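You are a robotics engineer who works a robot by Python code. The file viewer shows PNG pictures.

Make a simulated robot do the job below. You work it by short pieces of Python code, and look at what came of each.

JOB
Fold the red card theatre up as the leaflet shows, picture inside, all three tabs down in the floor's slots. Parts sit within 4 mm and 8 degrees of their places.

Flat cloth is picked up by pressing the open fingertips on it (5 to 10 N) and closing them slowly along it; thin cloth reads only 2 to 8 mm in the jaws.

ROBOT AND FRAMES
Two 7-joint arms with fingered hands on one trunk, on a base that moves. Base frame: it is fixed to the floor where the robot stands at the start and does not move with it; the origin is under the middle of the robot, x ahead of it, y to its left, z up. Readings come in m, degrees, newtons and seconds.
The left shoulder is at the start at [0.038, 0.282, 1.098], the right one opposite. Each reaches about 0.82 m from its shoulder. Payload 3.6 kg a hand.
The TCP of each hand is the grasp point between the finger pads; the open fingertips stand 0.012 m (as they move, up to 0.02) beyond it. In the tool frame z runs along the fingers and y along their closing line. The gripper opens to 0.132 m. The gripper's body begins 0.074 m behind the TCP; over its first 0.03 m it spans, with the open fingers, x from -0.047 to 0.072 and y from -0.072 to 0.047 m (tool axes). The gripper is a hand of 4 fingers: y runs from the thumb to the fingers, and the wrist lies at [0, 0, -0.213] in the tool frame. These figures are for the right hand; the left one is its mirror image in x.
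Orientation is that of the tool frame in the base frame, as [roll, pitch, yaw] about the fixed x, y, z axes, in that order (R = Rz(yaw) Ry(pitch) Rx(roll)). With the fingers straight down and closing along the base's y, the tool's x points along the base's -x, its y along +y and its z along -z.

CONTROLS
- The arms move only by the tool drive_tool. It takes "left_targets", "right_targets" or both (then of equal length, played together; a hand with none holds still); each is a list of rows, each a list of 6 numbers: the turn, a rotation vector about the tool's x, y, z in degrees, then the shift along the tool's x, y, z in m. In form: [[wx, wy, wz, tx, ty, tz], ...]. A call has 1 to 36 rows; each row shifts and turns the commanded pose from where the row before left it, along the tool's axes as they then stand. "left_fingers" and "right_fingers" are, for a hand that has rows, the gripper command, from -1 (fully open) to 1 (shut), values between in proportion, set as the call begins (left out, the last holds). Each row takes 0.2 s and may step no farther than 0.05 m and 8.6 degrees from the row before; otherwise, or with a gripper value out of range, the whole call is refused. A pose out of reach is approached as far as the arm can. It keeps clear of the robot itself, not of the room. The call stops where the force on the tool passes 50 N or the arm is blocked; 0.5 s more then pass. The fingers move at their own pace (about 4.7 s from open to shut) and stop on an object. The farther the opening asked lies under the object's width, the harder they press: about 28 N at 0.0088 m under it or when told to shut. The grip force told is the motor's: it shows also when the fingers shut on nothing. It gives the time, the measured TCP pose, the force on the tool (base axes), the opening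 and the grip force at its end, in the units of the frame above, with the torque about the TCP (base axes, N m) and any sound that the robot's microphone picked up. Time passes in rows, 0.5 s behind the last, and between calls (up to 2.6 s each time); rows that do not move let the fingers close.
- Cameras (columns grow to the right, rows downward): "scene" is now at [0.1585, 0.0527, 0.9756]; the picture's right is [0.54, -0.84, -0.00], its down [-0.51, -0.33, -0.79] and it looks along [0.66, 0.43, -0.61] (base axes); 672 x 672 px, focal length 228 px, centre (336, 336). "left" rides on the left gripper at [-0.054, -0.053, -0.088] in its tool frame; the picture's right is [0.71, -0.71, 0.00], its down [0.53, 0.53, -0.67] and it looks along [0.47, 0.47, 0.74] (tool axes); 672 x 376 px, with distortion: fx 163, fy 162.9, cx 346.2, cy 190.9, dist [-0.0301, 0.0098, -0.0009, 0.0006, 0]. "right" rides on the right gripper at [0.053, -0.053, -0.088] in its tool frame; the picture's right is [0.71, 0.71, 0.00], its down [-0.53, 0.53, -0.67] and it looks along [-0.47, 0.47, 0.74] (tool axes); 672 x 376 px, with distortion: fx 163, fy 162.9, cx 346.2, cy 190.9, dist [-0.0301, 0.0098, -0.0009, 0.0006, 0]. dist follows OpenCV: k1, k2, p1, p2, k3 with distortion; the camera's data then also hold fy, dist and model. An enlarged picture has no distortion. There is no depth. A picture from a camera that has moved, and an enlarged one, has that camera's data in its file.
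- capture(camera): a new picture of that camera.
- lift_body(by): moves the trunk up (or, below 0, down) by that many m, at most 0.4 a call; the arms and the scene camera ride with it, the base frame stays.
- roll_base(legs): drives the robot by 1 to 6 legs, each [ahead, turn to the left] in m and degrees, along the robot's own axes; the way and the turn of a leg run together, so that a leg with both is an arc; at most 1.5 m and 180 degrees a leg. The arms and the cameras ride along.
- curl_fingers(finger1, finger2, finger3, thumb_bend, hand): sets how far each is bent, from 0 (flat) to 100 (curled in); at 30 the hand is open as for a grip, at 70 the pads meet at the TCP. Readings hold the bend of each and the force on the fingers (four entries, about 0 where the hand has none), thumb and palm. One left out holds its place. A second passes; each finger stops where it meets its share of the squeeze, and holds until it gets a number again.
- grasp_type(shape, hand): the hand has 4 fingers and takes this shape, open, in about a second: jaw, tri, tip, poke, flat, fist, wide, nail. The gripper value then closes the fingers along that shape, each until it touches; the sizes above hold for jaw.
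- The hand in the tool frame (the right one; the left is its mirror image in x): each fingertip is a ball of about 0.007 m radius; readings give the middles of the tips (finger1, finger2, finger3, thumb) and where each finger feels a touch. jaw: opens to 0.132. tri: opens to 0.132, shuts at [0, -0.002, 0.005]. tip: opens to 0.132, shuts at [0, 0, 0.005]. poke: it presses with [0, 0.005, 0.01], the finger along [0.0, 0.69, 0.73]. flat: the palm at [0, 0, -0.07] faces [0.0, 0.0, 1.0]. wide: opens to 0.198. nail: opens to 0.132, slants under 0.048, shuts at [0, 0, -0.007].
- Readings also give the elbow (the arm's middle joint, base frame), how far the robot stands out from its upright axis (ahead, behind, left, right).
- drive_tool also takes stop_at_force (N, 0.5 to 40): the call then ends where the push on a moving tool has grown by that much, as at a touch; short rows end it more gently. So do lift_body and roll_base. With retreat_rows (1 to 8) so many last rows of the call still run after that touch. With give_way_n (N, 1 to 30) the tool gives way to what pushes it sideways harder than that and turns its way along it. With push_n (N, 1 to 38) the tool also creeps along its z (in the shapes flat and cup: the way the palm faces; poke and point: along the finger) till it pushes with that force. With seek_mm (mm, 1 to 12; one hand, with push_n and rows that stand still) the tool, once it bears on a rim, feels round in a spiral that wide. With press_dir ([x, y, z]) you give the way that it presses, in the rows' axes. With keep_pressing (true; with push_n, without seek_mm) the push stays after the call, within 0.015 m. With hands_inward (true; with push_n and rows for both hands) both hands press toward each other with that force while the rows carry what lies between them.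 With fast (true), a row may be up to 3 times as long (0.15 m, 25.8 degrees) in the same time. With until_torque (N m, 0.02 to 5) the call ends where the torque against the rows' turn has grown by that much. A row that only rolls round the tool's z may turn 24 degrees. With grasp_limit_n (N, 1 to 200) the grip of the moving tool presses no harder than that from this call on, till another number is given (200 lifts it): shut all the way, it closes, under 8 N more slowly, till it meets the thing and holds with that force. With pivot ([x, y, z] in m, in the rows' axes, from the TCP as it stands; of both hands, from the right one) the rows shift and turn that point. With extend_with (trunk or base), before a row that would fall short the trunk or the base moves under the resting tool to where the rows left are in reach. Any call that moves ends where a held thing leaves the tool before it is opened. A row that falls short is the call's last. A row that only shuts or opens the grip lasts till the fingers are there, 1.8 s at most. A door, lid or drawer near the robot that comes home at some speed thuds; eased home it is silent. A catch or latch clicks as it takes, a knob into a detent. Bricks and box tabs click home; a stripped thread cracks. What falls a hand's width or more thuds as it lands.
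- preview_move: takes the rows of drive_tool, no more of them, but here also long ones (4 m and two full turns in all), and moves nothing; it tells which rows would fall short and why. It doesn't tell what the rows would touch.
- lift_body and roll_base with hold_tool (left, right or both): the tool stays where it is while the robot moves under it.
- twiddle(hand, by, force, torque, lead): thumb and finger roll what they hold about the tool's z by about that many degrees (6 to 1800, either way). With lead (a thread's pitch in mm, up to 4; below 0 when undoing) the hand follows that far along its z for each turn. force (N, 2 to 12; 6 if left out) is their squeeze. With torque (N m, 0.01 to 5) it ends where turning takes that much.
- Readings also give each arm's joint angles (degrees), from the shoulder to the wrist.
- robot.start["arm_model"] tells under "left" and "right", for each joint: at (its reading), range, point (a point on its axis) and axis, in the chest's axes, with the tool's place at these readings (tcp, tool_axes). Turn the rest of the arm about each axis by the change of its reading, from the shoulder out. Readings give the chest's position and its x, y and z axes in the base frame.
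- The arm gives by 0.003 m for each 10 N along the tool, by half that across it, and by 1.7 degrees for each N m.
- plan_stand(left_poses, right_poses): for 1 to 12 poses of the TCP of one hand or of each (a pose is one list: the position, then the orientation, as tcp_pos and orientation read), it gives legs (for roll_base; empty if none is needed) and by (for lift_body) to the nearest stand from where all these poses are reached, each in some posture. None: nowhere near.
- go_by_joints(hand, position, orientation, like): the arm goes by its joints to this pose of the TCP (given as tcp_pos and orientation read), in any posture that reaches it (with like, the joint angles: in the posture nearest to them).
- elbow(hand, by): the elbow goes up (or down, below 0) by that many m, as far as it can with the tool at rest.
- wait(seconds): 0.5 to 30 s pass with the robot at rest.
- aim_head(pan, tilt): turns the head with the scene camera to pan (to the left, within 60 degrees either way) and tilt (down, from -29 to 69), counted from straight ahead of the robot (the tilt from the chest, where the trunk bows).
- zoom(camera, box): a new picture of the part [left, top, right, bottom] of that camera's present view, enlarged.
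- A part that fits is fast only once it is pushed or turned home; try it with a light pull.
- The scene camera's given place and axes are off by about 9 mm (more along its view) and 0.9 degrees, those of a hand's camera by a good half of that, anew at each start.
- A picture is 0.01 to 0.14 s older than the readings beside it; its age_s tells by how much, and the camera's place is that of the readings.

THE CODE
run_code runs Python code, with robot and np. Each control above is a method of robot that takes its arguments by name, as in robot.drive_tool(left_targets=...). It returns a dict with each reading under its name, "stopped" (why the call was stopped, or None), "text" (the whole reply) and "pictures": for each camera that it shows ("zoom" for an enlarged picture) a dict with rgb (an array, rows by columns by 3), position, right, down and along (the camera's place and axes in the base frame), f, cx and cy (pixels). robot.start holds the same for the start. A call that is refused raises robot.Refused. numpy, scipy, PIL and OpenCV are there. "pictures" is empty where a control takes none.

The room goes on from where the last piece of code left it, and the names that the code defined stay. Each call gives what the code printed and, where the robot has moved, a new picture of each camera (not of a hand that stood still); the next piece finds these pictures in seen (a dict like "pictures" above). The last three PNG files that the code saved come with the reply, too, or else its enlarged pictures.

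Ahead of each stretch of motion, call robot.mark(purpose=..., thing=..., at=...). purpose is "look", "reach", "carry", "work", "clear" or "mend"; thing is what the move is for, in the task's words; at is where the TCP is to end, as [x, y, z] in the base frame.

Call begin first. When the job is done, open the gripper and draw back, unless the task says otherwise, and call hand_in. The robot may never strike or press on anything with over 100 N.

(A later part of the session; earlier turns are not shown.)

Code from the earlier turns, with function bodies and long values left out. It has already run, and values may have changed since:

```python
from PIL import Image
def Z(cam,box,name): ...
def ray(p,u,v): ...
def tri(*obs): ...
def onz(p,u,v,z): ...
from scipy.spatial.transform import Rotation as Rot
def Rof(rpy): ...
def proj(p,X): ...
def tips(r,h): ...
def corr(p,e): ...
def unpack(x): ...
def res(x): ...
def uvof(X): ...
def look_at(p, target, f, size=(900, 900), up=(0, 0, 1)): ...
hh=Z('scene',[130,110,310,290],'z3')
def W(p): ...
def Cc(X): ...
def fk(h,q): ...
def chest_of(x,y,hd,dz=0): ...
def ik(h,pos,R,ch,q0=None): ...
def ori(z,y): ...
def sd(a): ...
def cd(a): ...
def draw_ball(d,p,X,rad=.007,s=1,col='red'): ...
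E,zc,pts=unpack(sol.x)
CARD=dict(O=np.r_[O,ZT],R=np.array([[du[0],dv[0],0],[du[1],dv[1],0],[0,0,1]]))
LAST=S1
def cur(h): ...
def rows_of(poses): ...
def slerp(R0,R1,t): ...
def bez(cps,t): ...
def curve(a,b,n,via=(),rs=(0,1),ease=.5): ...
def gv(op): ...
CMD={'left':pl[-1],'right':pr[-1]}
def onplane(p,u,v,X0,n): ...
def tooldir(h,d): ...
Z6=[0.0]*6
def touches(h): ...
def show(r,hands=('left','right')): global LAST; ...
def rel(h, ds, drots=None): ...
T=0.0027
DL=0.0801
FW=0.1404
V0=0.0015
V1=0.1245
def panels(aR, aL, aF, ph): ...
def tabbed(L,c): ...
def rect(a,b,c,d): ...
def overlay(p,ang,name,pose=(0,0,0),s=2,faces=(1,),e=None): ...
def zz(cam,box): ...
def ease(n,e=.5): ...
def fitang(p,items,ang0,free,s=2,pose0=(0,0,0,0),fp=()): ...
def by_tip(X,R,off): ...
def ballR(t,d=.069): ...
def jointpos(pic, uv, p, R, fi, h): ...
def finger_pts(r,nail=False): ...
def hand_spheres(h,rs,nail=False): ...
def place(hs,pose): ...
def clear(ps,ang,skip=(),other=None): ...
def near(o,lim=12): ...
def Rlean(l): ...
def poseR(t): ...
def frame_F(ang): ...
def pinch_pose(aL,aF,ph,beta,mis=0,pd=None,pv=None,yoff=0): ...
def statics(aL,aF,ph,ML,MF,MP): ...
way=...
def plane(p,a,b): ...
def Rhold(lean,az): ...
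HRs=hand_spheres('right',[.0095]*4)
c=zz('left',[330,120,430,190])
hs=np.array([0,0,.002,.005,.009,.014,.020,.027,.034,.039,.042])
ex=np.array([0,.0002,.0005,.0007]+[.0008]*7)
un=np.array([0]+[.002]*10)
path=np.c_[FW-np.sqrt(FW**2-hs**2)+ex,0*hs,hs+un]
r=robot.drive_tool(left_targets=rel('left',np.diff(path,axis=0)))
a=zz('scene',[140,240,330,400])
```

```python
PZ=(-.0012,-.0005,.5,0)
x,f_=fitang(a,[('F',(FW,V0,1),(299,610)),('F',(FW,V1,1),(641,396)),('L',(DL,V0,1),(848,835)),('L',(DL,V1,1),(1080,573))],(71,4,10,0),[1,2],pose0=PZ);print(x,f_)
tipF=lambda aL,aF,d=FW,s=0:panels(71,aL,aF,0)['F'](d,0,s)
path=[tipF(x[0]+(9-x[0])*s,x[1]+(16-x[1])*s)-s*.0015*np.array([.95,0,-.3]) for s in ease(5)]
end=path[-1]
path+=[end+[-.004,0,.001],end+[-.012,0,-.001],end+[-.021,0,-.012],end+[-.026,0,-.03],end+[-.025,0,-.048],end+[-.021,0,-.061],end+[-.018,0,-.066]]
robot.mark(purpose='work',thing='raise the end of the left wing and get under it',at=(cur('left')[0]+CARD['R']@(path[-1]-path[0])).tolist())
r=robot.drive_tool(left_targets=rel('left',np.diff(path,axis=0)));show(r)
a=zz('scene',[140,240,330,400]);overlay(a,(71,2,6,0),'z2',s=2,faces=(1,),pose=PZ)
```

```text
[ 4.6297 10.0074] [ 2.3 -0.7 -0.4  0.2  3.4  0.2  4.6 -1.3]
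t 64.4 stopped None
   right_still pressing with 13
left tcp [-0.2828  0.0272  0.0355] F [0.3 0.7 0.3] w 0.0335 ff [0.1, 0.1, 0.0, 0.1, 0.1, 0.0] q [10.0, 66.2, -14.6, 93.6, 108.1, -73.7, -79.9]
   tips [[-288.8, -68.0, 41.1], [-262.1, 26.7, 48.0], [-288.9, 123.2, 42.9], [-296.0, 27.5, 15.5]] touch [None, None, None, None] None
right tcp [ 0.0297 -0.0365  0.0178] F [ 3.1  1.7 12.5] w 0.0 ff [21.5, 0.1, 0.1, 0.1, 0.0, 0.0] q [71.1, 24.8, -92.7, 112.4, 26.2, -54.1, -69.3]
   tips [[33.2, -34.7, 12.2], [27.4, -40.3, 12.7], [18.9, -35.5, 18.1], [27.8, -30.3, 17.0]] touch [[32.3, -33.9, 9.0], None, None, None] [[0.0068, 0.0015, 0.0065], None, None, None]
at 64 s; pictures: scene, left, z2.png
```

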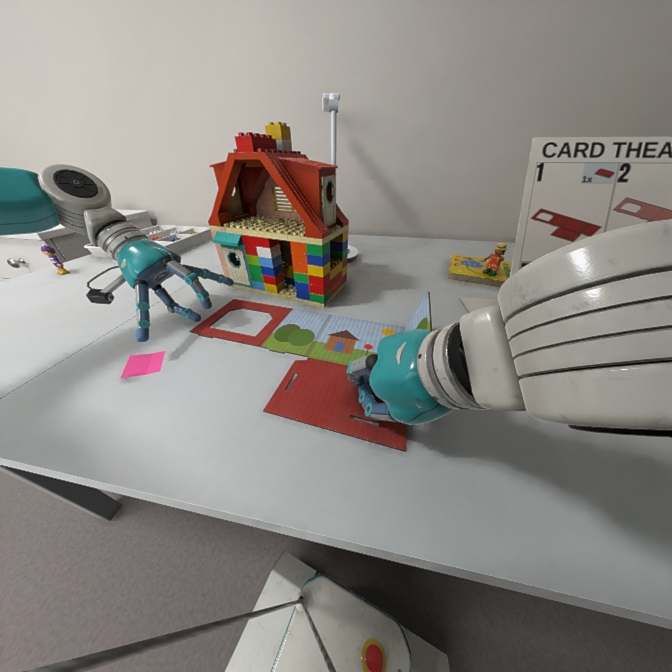

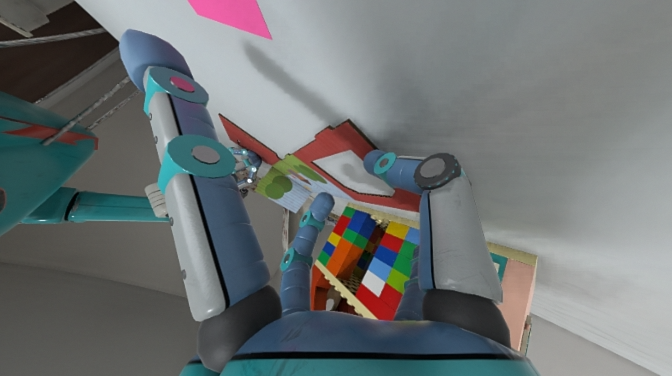

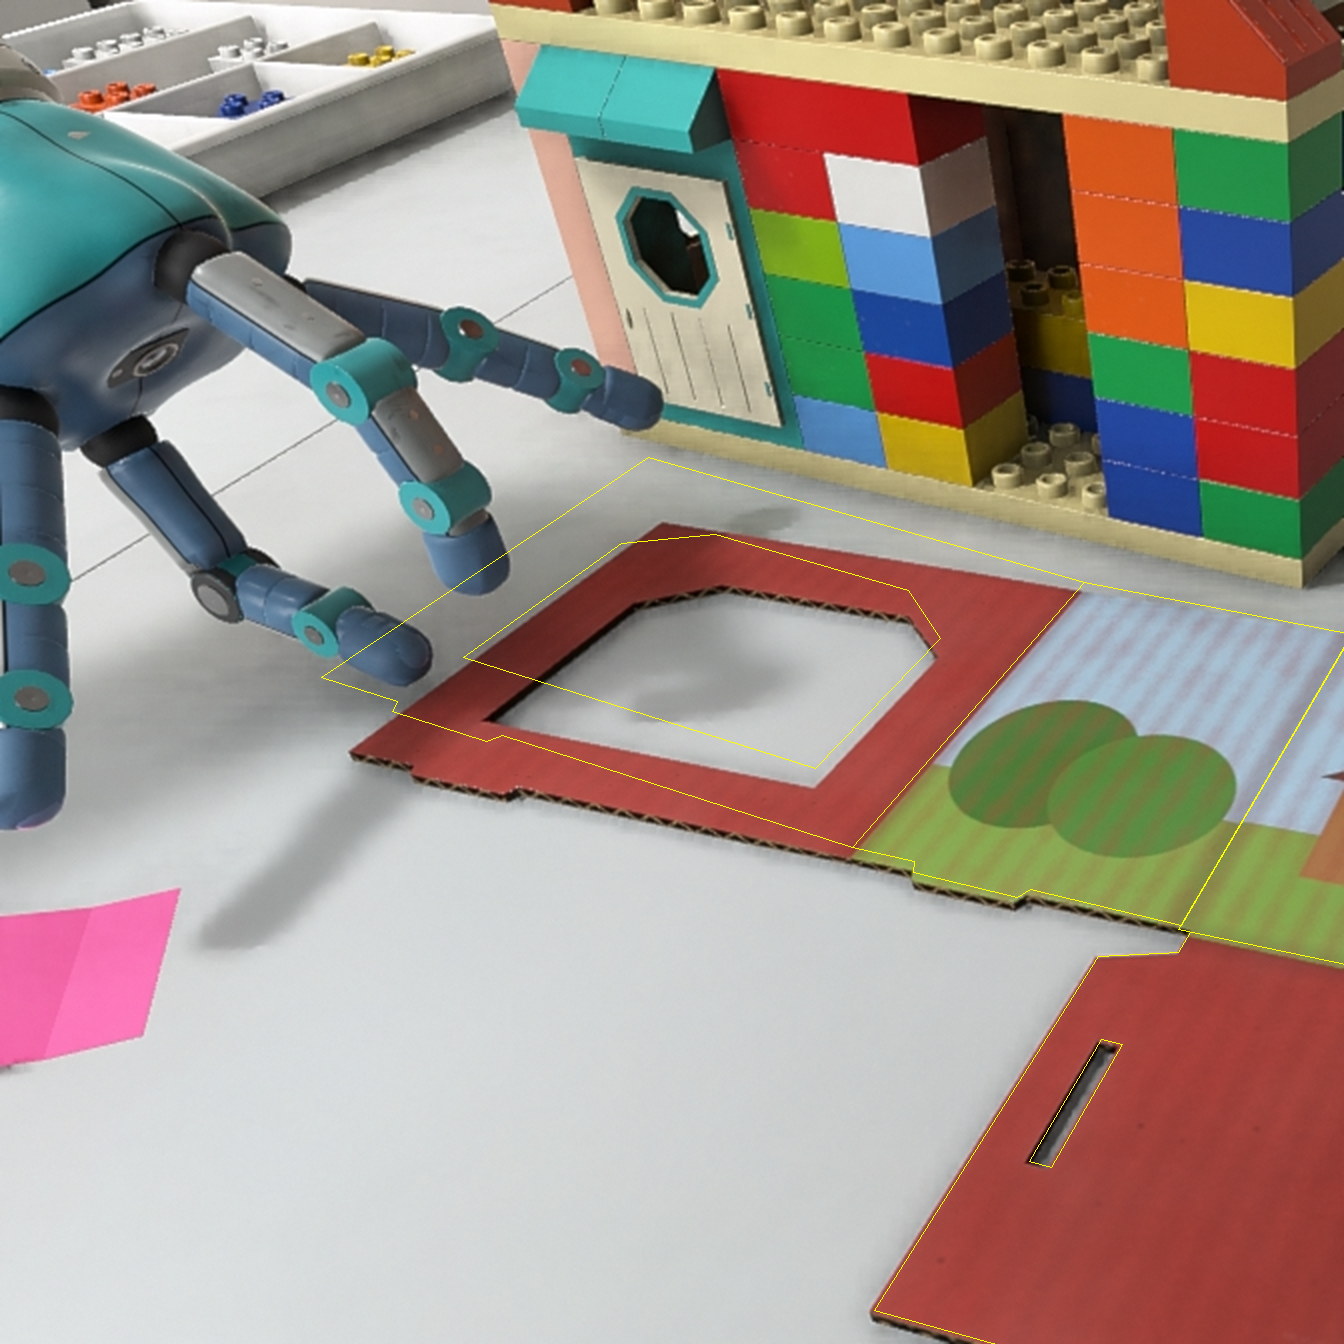

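```python
robot.mark(purpose='mend',thing='edge of the left wing',at=W((-.281,.026,.027)).tolist())
r=robot.drive_tool(left_targets=rel('left',[(-.003,0,-.002),(-.0012,0,-.003),(0,0,-.0018)]));show(r,['left'])
r=robot.drive_tool(left_targets=rel('left',[(0,0,-.0005),(.001,0,0),(.002,0,0),(.002,0,0),(.001,0,0),(.0007,0,0),(0,0,0),(0,0,0)]),push_n=2,press_dir=tooldir('left',(0,0,-1)));show(r)
print(np.array(r['left_mean force'])@CARD['R'])
c=zz('left',[330,120,430,190]);Image.fromarray(c['rgb']).save('z1.png')
```

```text
t 65.5 stopped None
   right_still pressing with 13
left tcp [-0.2876  0.0277  0.0281] F [ 0.4  0.7 -0.4] w 0.0335 ff [0.1, 0.0, 0.0, 0.0, 0.0, 0.0] q [9.7, 65.8, -14.7, 92.5, 108.0, -73.7, -81.1]
   tips [[-293.5, -67.6, 33.7], [-266.9, 27.2, 40.5], [-293.9, 123.6, 35.5], [-300.9, 27.9, 8.1]] touch [None, None, None, None] None
t 67.6 stopped None
   left_mean force [-1.17, 3.08, 4.21]
   right_mean force [1.99, -2.16, 12.06]
   right_still pressing with 13
left tcp [-0.282   0.0257  0.0273] F [-3.2  0.5  2.8] w 0.0335 ff [0.1, 0.0, 0.0, 0.1, 5.0, 0.0] q [9.9, 65.6, -15.0, 93.4, 107.2, -73.1, -80.1]
   tips [[-287.9, -69.5, 32.7], [-261.3, 25.3, 39.7], [-288.3, 121.7, 34.9], [-296.1, 25.9, 7.2]] touch [None, None, None, [-291.8, 26.0, 2.7]] [None, None, None, [0.0002, -0.0238, 0.0116]]
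right tcp [ 0.0296 -0.0366  0.0177] F [ 3.4  1.  11.6] w 0.0 ff [21.4, 0.0, 0.0, 0.1, 0.0, 0.0] q [71.1, 24.8, -92.7, 112.4, 26.2, -54.0, -69.3]
   tips [[33.2, -34.8, 12.1], [27.3, -40.3, 12.6], [18.8, -35.5, 18.0], [27.8, -30.4, 16.9]] touch [[33.1, -33.9, 8.8], None, None, None] [[0.0076, 0.0015, 0.0062], None, None, None]
[-3.2471  0.5581  4.21  ]
at 68 s; pictures: scene, left, z1.png
```

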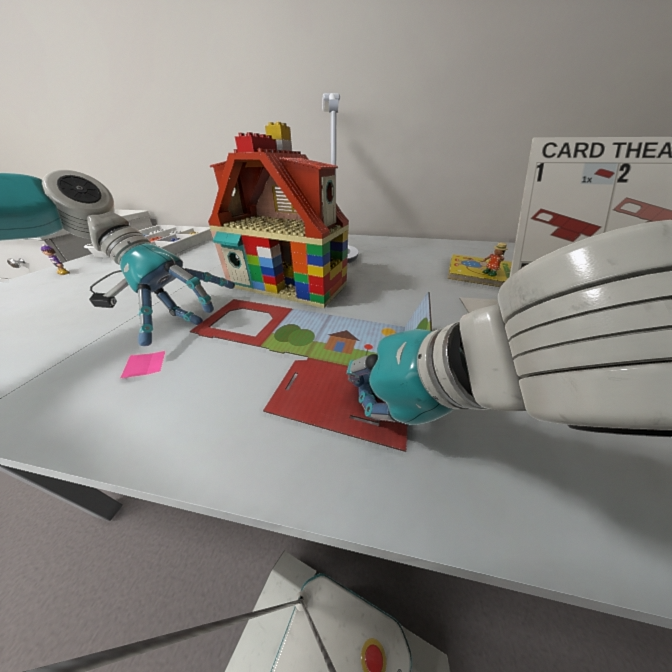

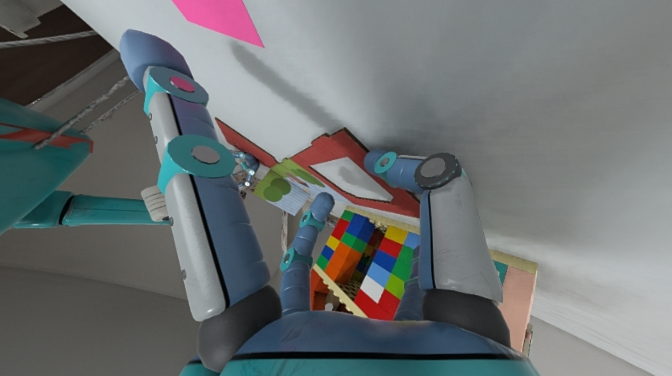

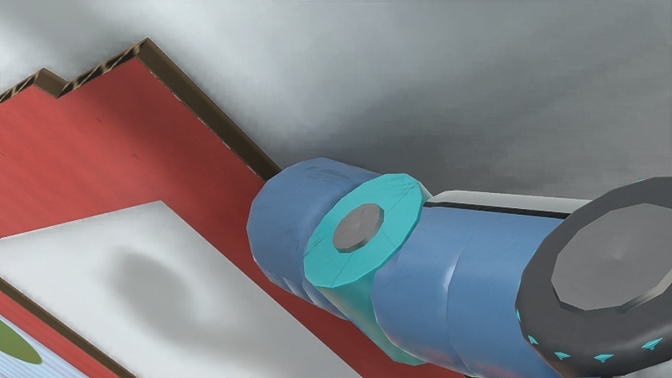

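```python
NL=np.array([.0003,-.0245,.013])
def RleanL(l): return ori((sd(l),0,-cd(l)),(1,0,0))
def poseN(t,off=.003,dw=0):
    return by_tip(np.array([-.1515-(FW-off)*cd(t),.026,T/2+(FW-off)*sd(t)+dw]),RleanL(43-.7*max(t-8,0)),NL)
pl=[poseN(0,.0018,-.002),poseN(0,.0025)]+[poseN(t) for t in(.8,2,4,6.5,9.5,13,17,21,25,28,30)]
robot.mark(purpose='work',thing='raise the end of the left wing',at=poseN(48)[0].tolist())
r=robot.drive_tool(left_targets=rows_of(pl));show(r)
a=zz('scene',[140,210,330,400]);overlay(a,(71,0,30,0),'z2',s=2,faces=(1,),pose=PZ)
c=zz('left',[330,120,430,190]);Image.fromarray(c['rgb']).save('z1.png')
```

```text
t 70.4 stopped None
   right_still pressing with 13
left tcp [-0.2558  0.0263  0.0921] F [-4.9  1.6  2.5] w 0.0337 ff [0.1, 0.1, 0.1, 0.0, 5.6, 0.0] q [20.0, 73.8, -19.0, 109.5, 97.1, -76.9, -55.6]
   tips [[-259.8, -69.0, 98.8], [-232.5, 25.9, 98.4], [-260.0, 122.2, 101.2], [-273.8, 26.7, 77.3]] touch [None, None, None, [-272.5, 26.3, 70.1]] [None, None, None, [0.0, -0.0248, 0.0121]]
right tcp [ 0.0298 -0.0366  0.0177] F [ 3.5  0.5 13.1] w 0.0 ff [21.9, 0.0, 0.0, 0.0, 0.0, 0.0] q [71.1, 24.8, -92.7, 112.4, 26.2, -54.1, -69.3]
   tips [[33.3, -34.8, 12.1], [27.4, -40.3, 12.6], [19.0, -35.5, 18.0], [27.9, -30.4, 16.9]] touch [[33.0, -34.1, 9.0], None, None, None] [[0.0073, 0.0016, 0.0061], None, None, None]
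at 70 s; pictures: scene, left, z2.png, z1.png
```

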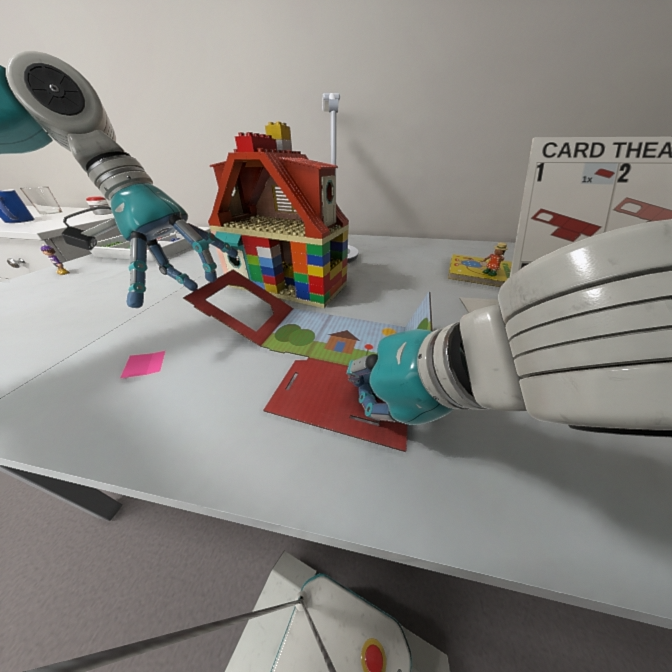

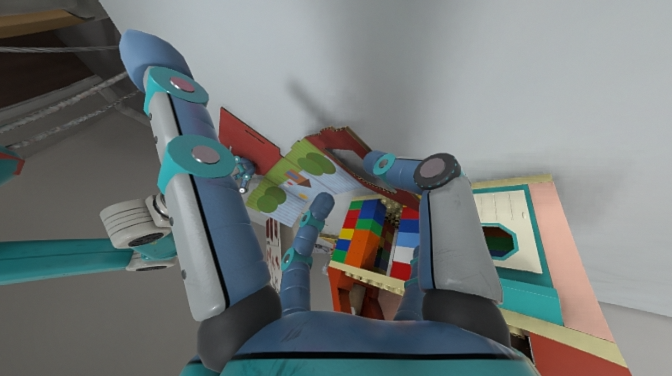

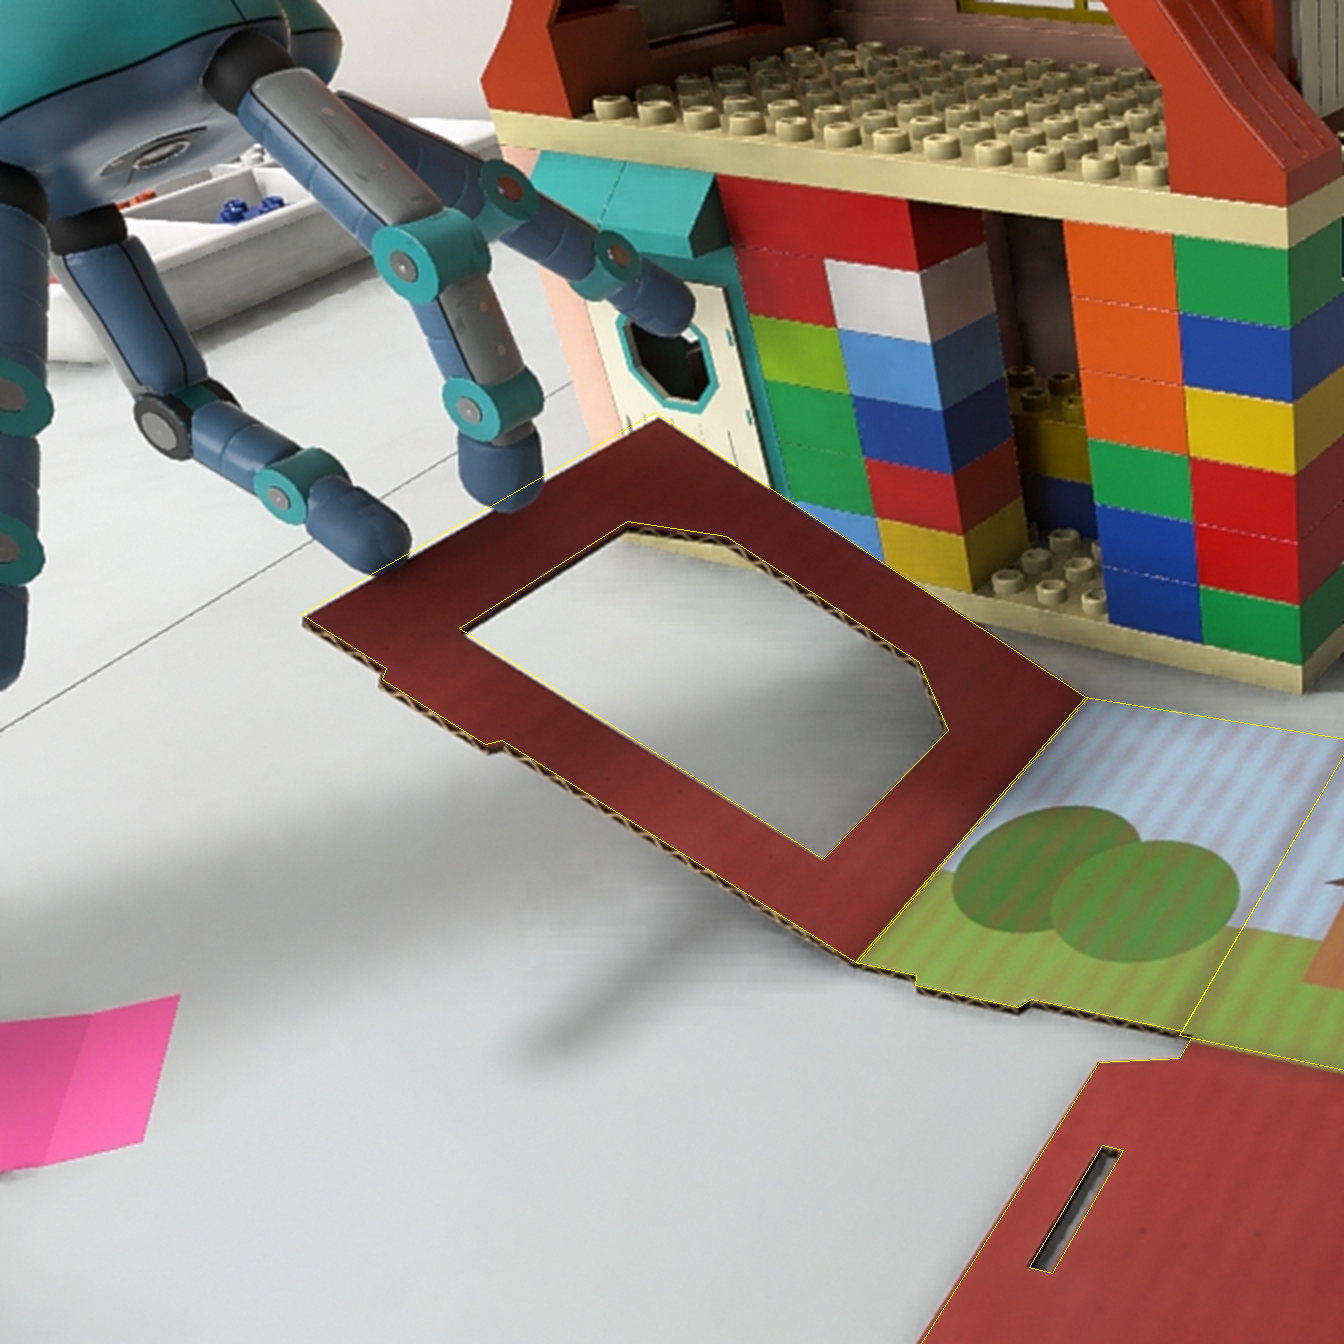

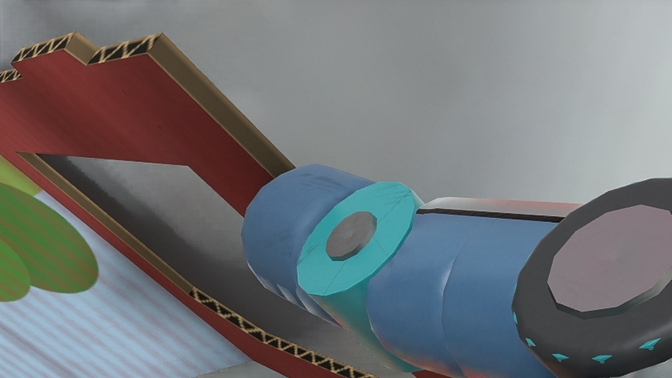

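```python
pl=[poseN(t) for t in(30,33,36.5,38.5,38.5,35,30,25)]+[poseN(20,.001),poseN(15,-.005),poseN(10,-.009),poseN(5.5,-.010),poseN(2.5,-.009),poseN(1.3,-.008)]
r=robot.drive_tool(left_targets=rows_of(pl));show(r)
a=zz('scene',[140,210,330,400]);overlay(a,(71,0,14,0),'z2',s=2,faces=(1,),pose=PZ)
```

```text
t 73.4 stopped None
   right_still pressing with 13
left tcp [-0.2909  0.0254  0.0314] F [ 0.7 -0.3  0.3] w 0.0343 ff [0.0, 0.0, 0.0, 0.0, 0.0, 0.1] q [9.1, 66.2, -13.7, 92.8, 108.1, -74.1, -81.1]
   tips [[-296.7, -69.9, 36.5], [-270.1, 24.9, 43.8], [-297.1, 121.3, 39.3], [-304.3, 26.1, 12.4]] touch [None, None, None, None] None
right tcp [ 0.0297 -0.0365  0.0177] F [ 3.3 -0.1 12.9] w 0.0 ff [21.0, 0.0, 0.0, 0.1, 0.0, 0.0] q [71.1, 24.8, -92.7, 112.4, 26.2, -54.0, -69.3]
   tips [[33.2, -34.7, 12.1], [27.4, -40.3, 12.6], [18.9, -35.5, 18.0], [28.3, -29.0, 16.7]] touch [[32.7, -33.6, 9.9], None, None, None] [[0.0068, 0.0008, 0.0057], None, None, None]
at 73 s; pictures: scene, left, z2.png
```

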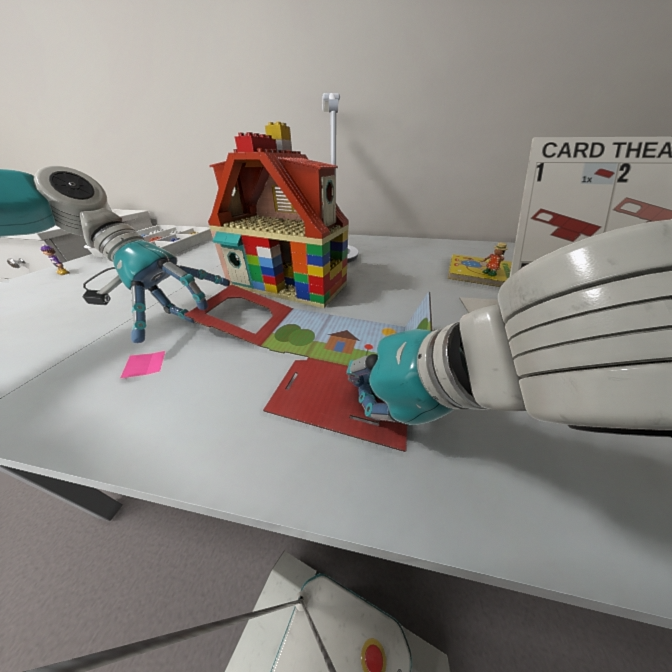

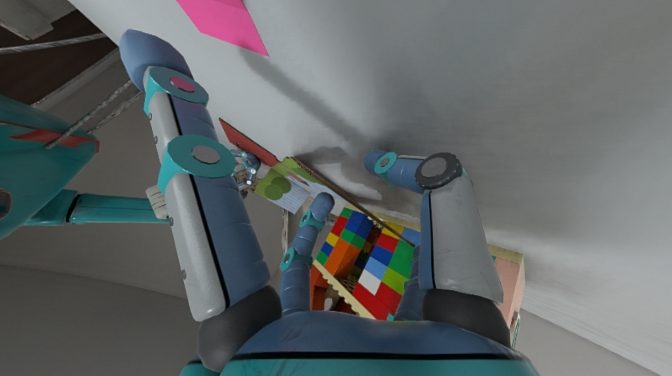

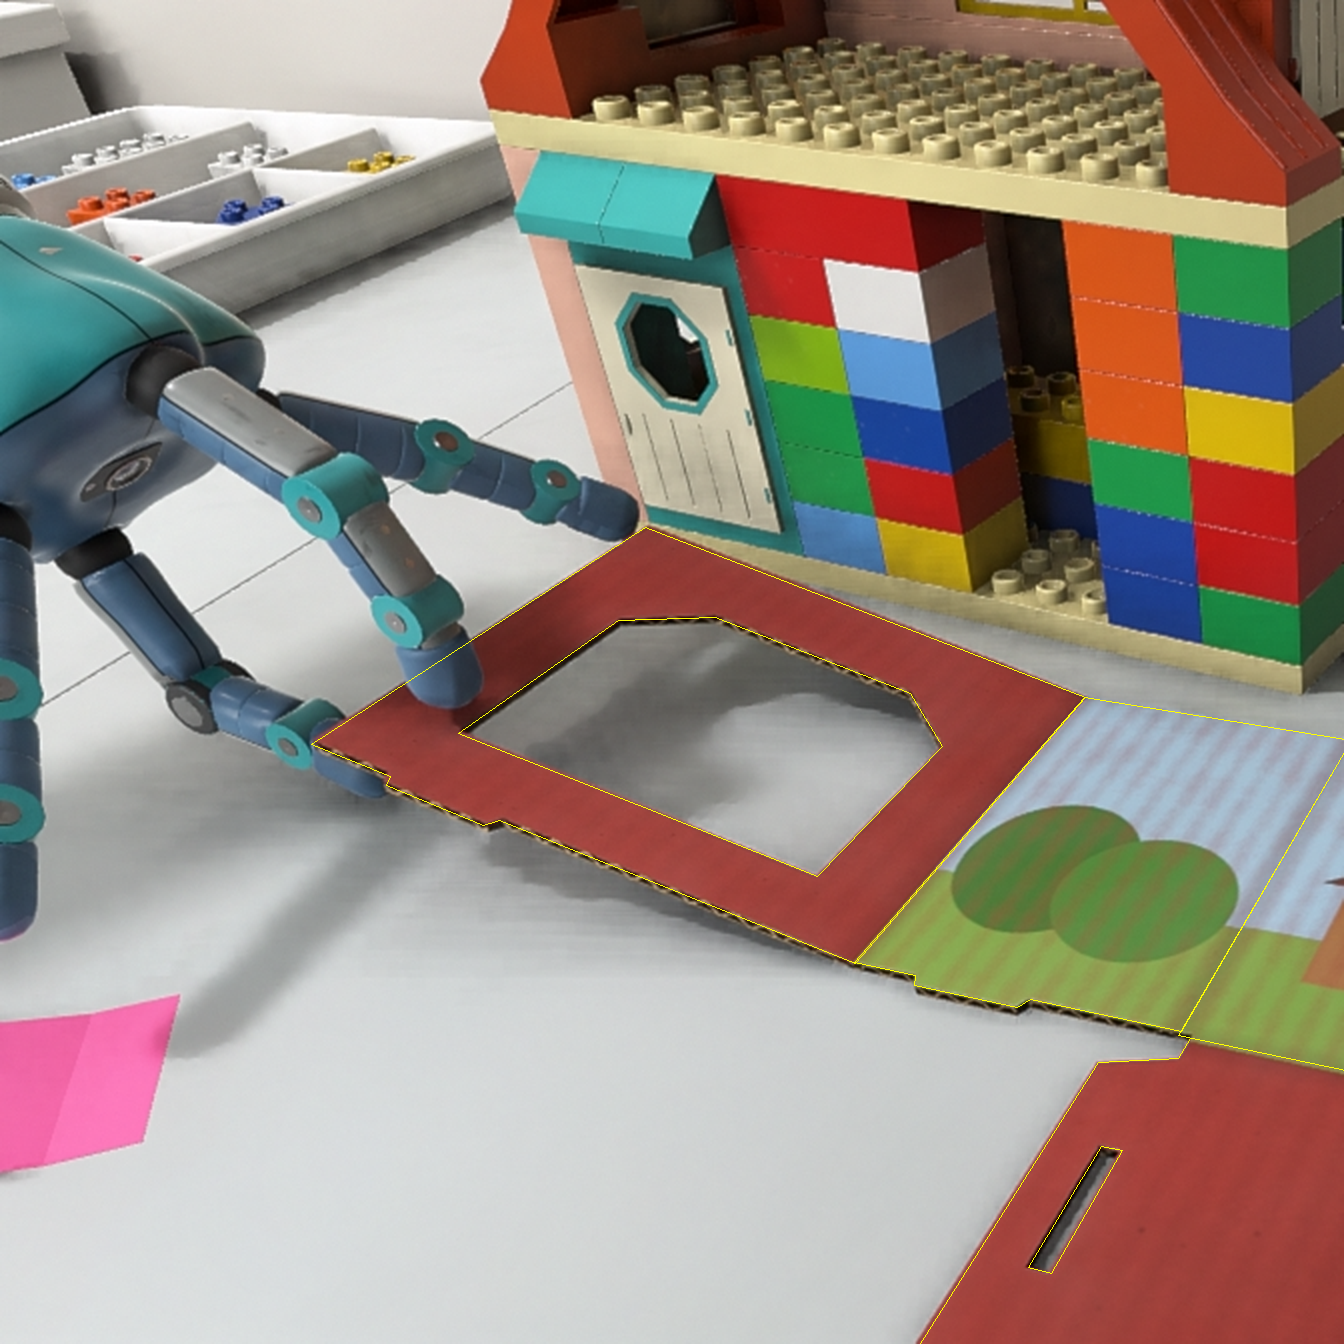

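```python
def rebase(pose):
    # move the card frame onto the card's measured place
    global CARD
    CARD=dict(O=W((pose[0],pose[1],0)),R=CARD['R']@Rot.from_euler('z',pose[2],degrees=True).as_matrix())
rebase(PZ)
HLo=hand_spheres('left',[.0955,.024,.0955,.024])
def push_pose(aL,aF,v,beta=0,d=.128,el=None):
    pn,e,f,n=frame_F((71,aL,aF,0));a_=aL+aF
    el=np.interp(a_,[40,60,100,125],[47,58,94,114]) if el is None else el
    ee=np.array([-cd(el),0,sd(el)]);R=ori(-(cd(beta)*ee+sd(beta)*f),(sd(el),0,cd(el)))
    return by_tip(pn(d,v,0)-.00835*n,R,np.array([0,-.024,.005]))
st=[(0,12,.028,.145),(0,13.5,.028,.135),(1,16,.028,.129),(4,20,.028,.128),(8,25,.028,.128),(13,30,.028,.128)]+[(t,np.interp(t,[13,90],[30.5,26]),.028,.128) for t in(18,24,30,36,42,48,54,60,65,69,72)]
pl=[cur('left')]+[push_pose(q[0],q[1],q[2],d=q[3]) for q in st]
HRc=place(HRs,cur('right'))
st2=[(72+18*s,27-s,.028+.083*s,12*min(1,1.3*s),.128-.004*max(0,(s-.6)/.4)) for s in ease(10)[1:]]
pl2=[push_pose(*q) for q in st2]
for q,p_ in zip(st+st2,pl[1:]+pl2): print(np.round(q[:2]),near(clear(place(HLo,p_),(71,q[0],max(q[1],14),0),[('F','f4_2')],HRc),14))
print(np.abs(rows_of(pl+pl2)).max(0))
print(robot.preview_move(left_targets=rows_of(pl+pl2+[pinch_pose(*w_) for w_ in way[1:]]))['text'])
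print('dormer',Cc(tri((corr(seen['scene'],E[0]),338,167),(corr(hh,E[0]),482,205))[0]),Cc(tri((corr(seen['scene'],E[0]),323,168),(corr(hh,E[0]),433,208))[0]))
```

```text
[ 0 12] {'F': (6, 'f3_2_1.0')}
[ 0. 14.] {'F': (6, 'f4_1_1.0')}
[ 1 16] {'F': (2, 'f4_1_1.0')}
[ 4 20] {'F': (4, 'f4_1_1.0')}
[ 8 25] {'F': (6, 'f4_1_1.0')}
[13 30] {'F': (8, 'f4_1_1.0')}
[18. 30.] {'F': (8, 'f3_2_1.0')}
[24. 30.] {'F': (7, 'f3_2_1.0')}
[30. 30.] {'F': (7, 'f3_2_1.0')}
[36. 29.] {'F': (7, 'f3_2_1.0')}
[42. 29.] {'F': (7, 'f3_2_1.0')}
[48. 28.] {'F': (7, 'f3_2_1.0')}
[54. 28.] {'F': (6, 'f3_2_1.0')}
[60. 28.] {'F': (6, 'f3_2_1.0')}
[65. 27.] {'F': (6, 'f3_2_1.0')}
[69. 27.] {'F': (6, 'f3_2_1.0')}
[72. 27.] {'F': (6, 'f3_2_1.0')}
[73. 27.] {'F': (7, 'f3_2_0.8')}
[75. 27.] {'F': (9, 'f3_2_0.5')}
[77. 27.] {'F': (11, 'f4_1_1.0')}
[79. 27.] {'F': (11, 'f4_1_1.0')}
[81. 26.] {'F': (11, 'f4_1_1.0')}
[83. 26.] {'F': (11, 'f4_1_1.0')}
[85. 26.] {'F': (11, 'f4_1_1.0')}
[87. 26.] {'F': (11, 'f4_1_1.0')}
[89. 26.] {'F': (11, 'f4_1_1.0')}
[90. 26.] {'F': (11, 'f4_1_1.0')}
[5.0844 1.9343 0.6825 0.0104 0.0276 0.0113]
left hand would fall short: row 32, 33, 34, 35 (row 32: the arm would meet the other arm; short by 0.013 m and 6.0 degrees; the last pose is in reach with the trunk moved by -0.1 m; with extend_with the robot looks for a place from which the rows are in reach)
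left fingertips at the last pose, as now bent (base frame): [[0.475, 0.174, 0.85], [0.446, 0.268, 0.853], [0.378, 0.335, 0.884], [0.405, 0.244, 0.853]]
dormer [-0.0737  0.1792  0.2326] [-0.1245  0.2507  0.2299]
at 73 s; pictures: scene
```

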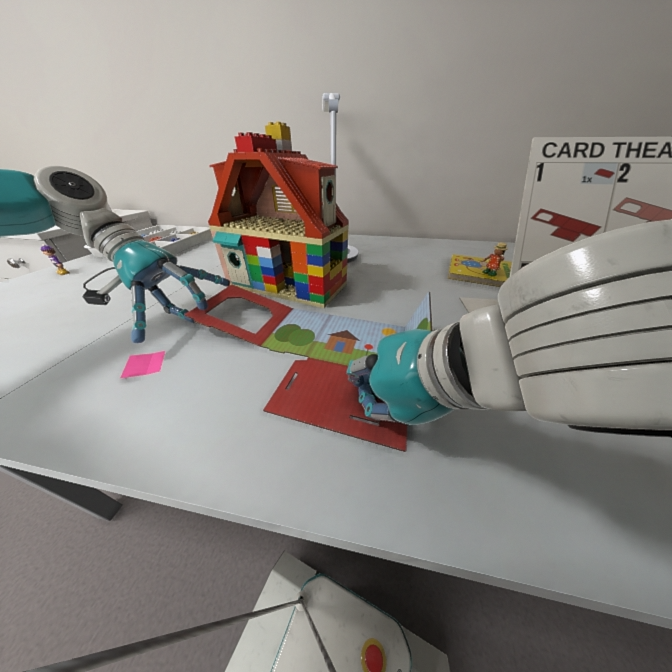

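```python
robot.mark(purpose='work',thing='fold up the left side wall',at=pl2[-1][0].tolist())
r=robot.drive_tool(left_targets=rows_of(pl));show(r)
a=zz('scene',[220,160,460,400]);overlay(a,(71,72,27,0),'z2',s=2,faces=(1,))
```

```text
t 77.3 stopped None
   right_still pressing with 13
left tcp [-0.0593  0.0296  0.2102] F [-0.7 -0.   0.7] w 0.0344 ff [0.0, 0.0, 0.1, 0.0, 0.3, 0.0] q [82.0, 49.6, -60.2, 109.6, 93.2, -101.8, -6.3]
   tips [[-59.3, -65.7, 218.3], [-35.9, 29.2, 204.1], [-58.5, 125.5, 219.9], [-82.3, 30.2, 206.4]] touch [None, None, None, [-77.7, 30.1, 204.5]] [None, None, None, [0.0005, -0.0181, 0.0066]]
right tcp [ 0.0304 -0.0364  0.0178] F [ 3.9 -0.1 12.5] w 0.0 ff [22.1, 0.0, 0.1, 0.0, 0.1, 0.0] q [71.3, 24.9, -92.6, 112.7, 26.4, -54.2, -69.3]
   tips [[34.0, -34.6, 12.2], [28.1, -40.0, 12.7], [19.7, -35.2, 18.1], [29.1, -28.8, 16.8]] touch [[33.1, -33.5, 8.5], None, None, None] [[0.0071, 0.0016, 0.007], None, None, None]
at 77 s; pictures: scene, left, z2.png
```

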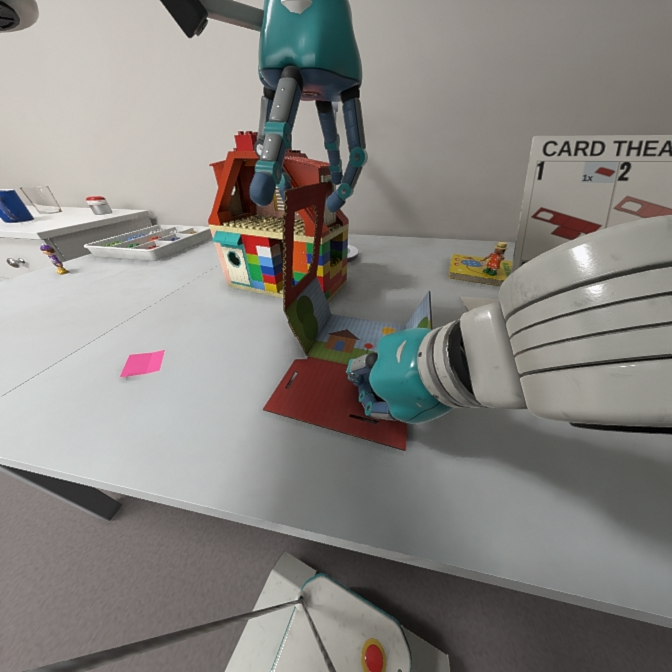

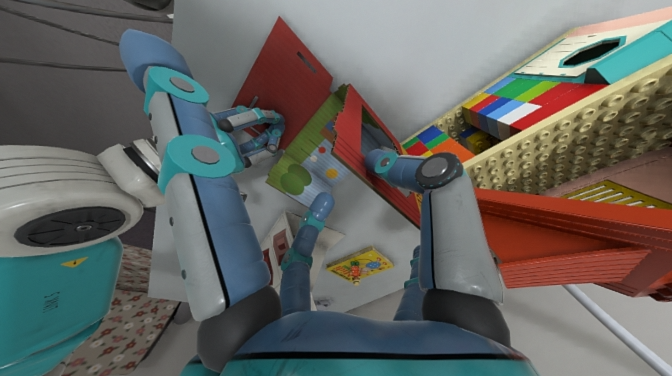

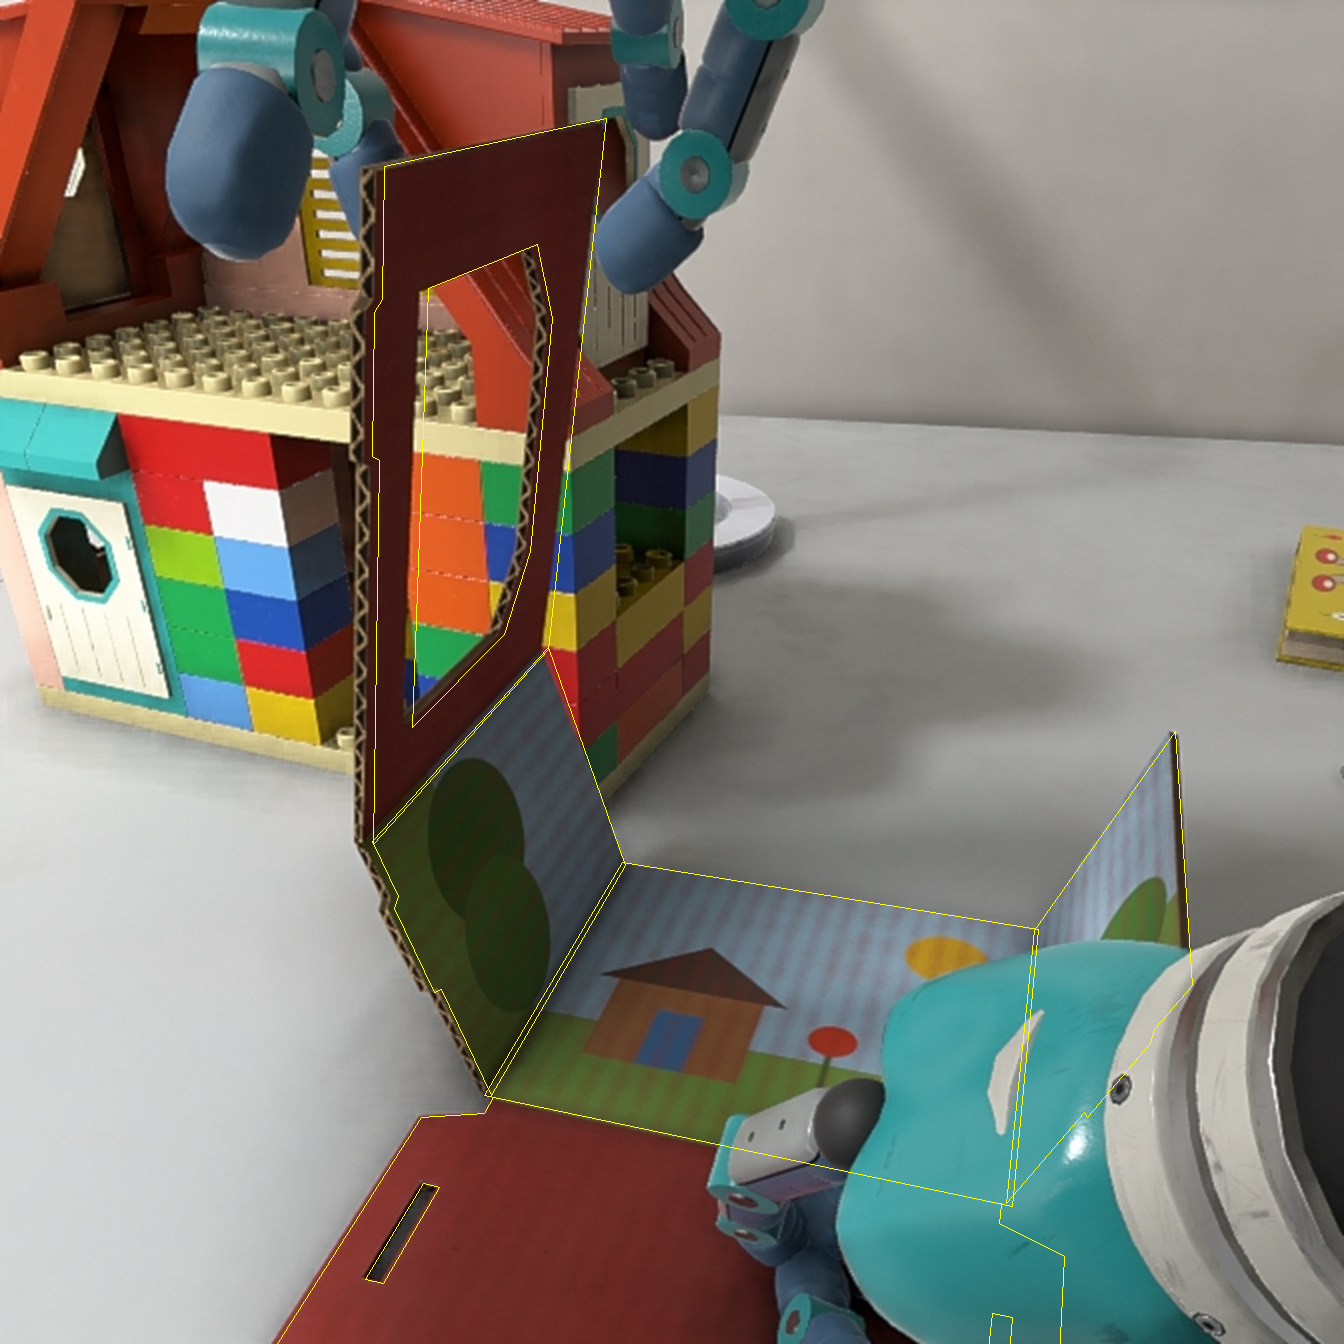

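```python
r=robot.drive_tool(left_targets=rows_of([pl[-1]]+pl2));show(r)
CMD['left']=pl2[-1]
a=zz('scene',[240,150,480,390]);overlay(a,(71,90,26,0),'z2',s=2,faces=(1,))
c=zz('left',[280,80,460,260]);overlay(c,(71,90,26,0),'z1',s=1,faces=(-1,))
pn,e,f,n=frame_F((71,90,26,0));print([(round((X-pn(0,0,0))@e,4),round((X-pn(0,0,0))@f,4),round((X-pn(0,0,0))@n,4)) for X in Cc(tips(LAST,'left'))])
```

```text
t 79.8 stopped None
   right_still pressing with 13
left tcp [0.0003 0.1132 0.1957] F [-1.2 -0.1  0.8] w 0.0335 ff [0.1, 0.0, 0.0, 0.0, 0.5, 0.0] q [98.2, 24.1, -82.9, 57.2, 103.3, -106.4, -29.2]
   tips [[7.7, 21.8, 222.8], [21.7, 111.7, 184.5], [-2.2, 209.0, 185.1], [-23.9, 111.9, 197.4]] touch [None, None, None, [-18.8, 111.2, 194.1]] [None, None, None, [-0.0005, -0.0179, 0.0072]]
right tcp [ 0.0301 -0.0364  0.0177] F [ 1.4  2.3 13.3] w 0.0 ff [22.6, 0.0, 0.1, 0.1, 0.1, 0.0] q [71.3, 24.7, -92.9, 112.5, 26.0, -54.0, -69.0]
   tips [[33.6, -34.6, 12.0], [27.7, -40.0, 12.6], [19.3, -35.2, 18.1], [28.8, -28.8, 16.8]] touch [[32.4, -35.0, 9.2], None, None, None] [[0.0062, 0.0026, 0.0059], None, None, None]
[(np.float64(0.1612), np.float64(0.0218), np.float64(0.008)), (np.float64(0.1329), np.float64(0.1117), np.float64(0.0375)), (np.float64(0.123), np.float64(0.209), np.float64(0.0157)), (np.float64(0.1245), np.float64(0.1119), np.float64(-0.0092))]
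at 80 s; pictures: scene, left, z2.png, z1.png
```

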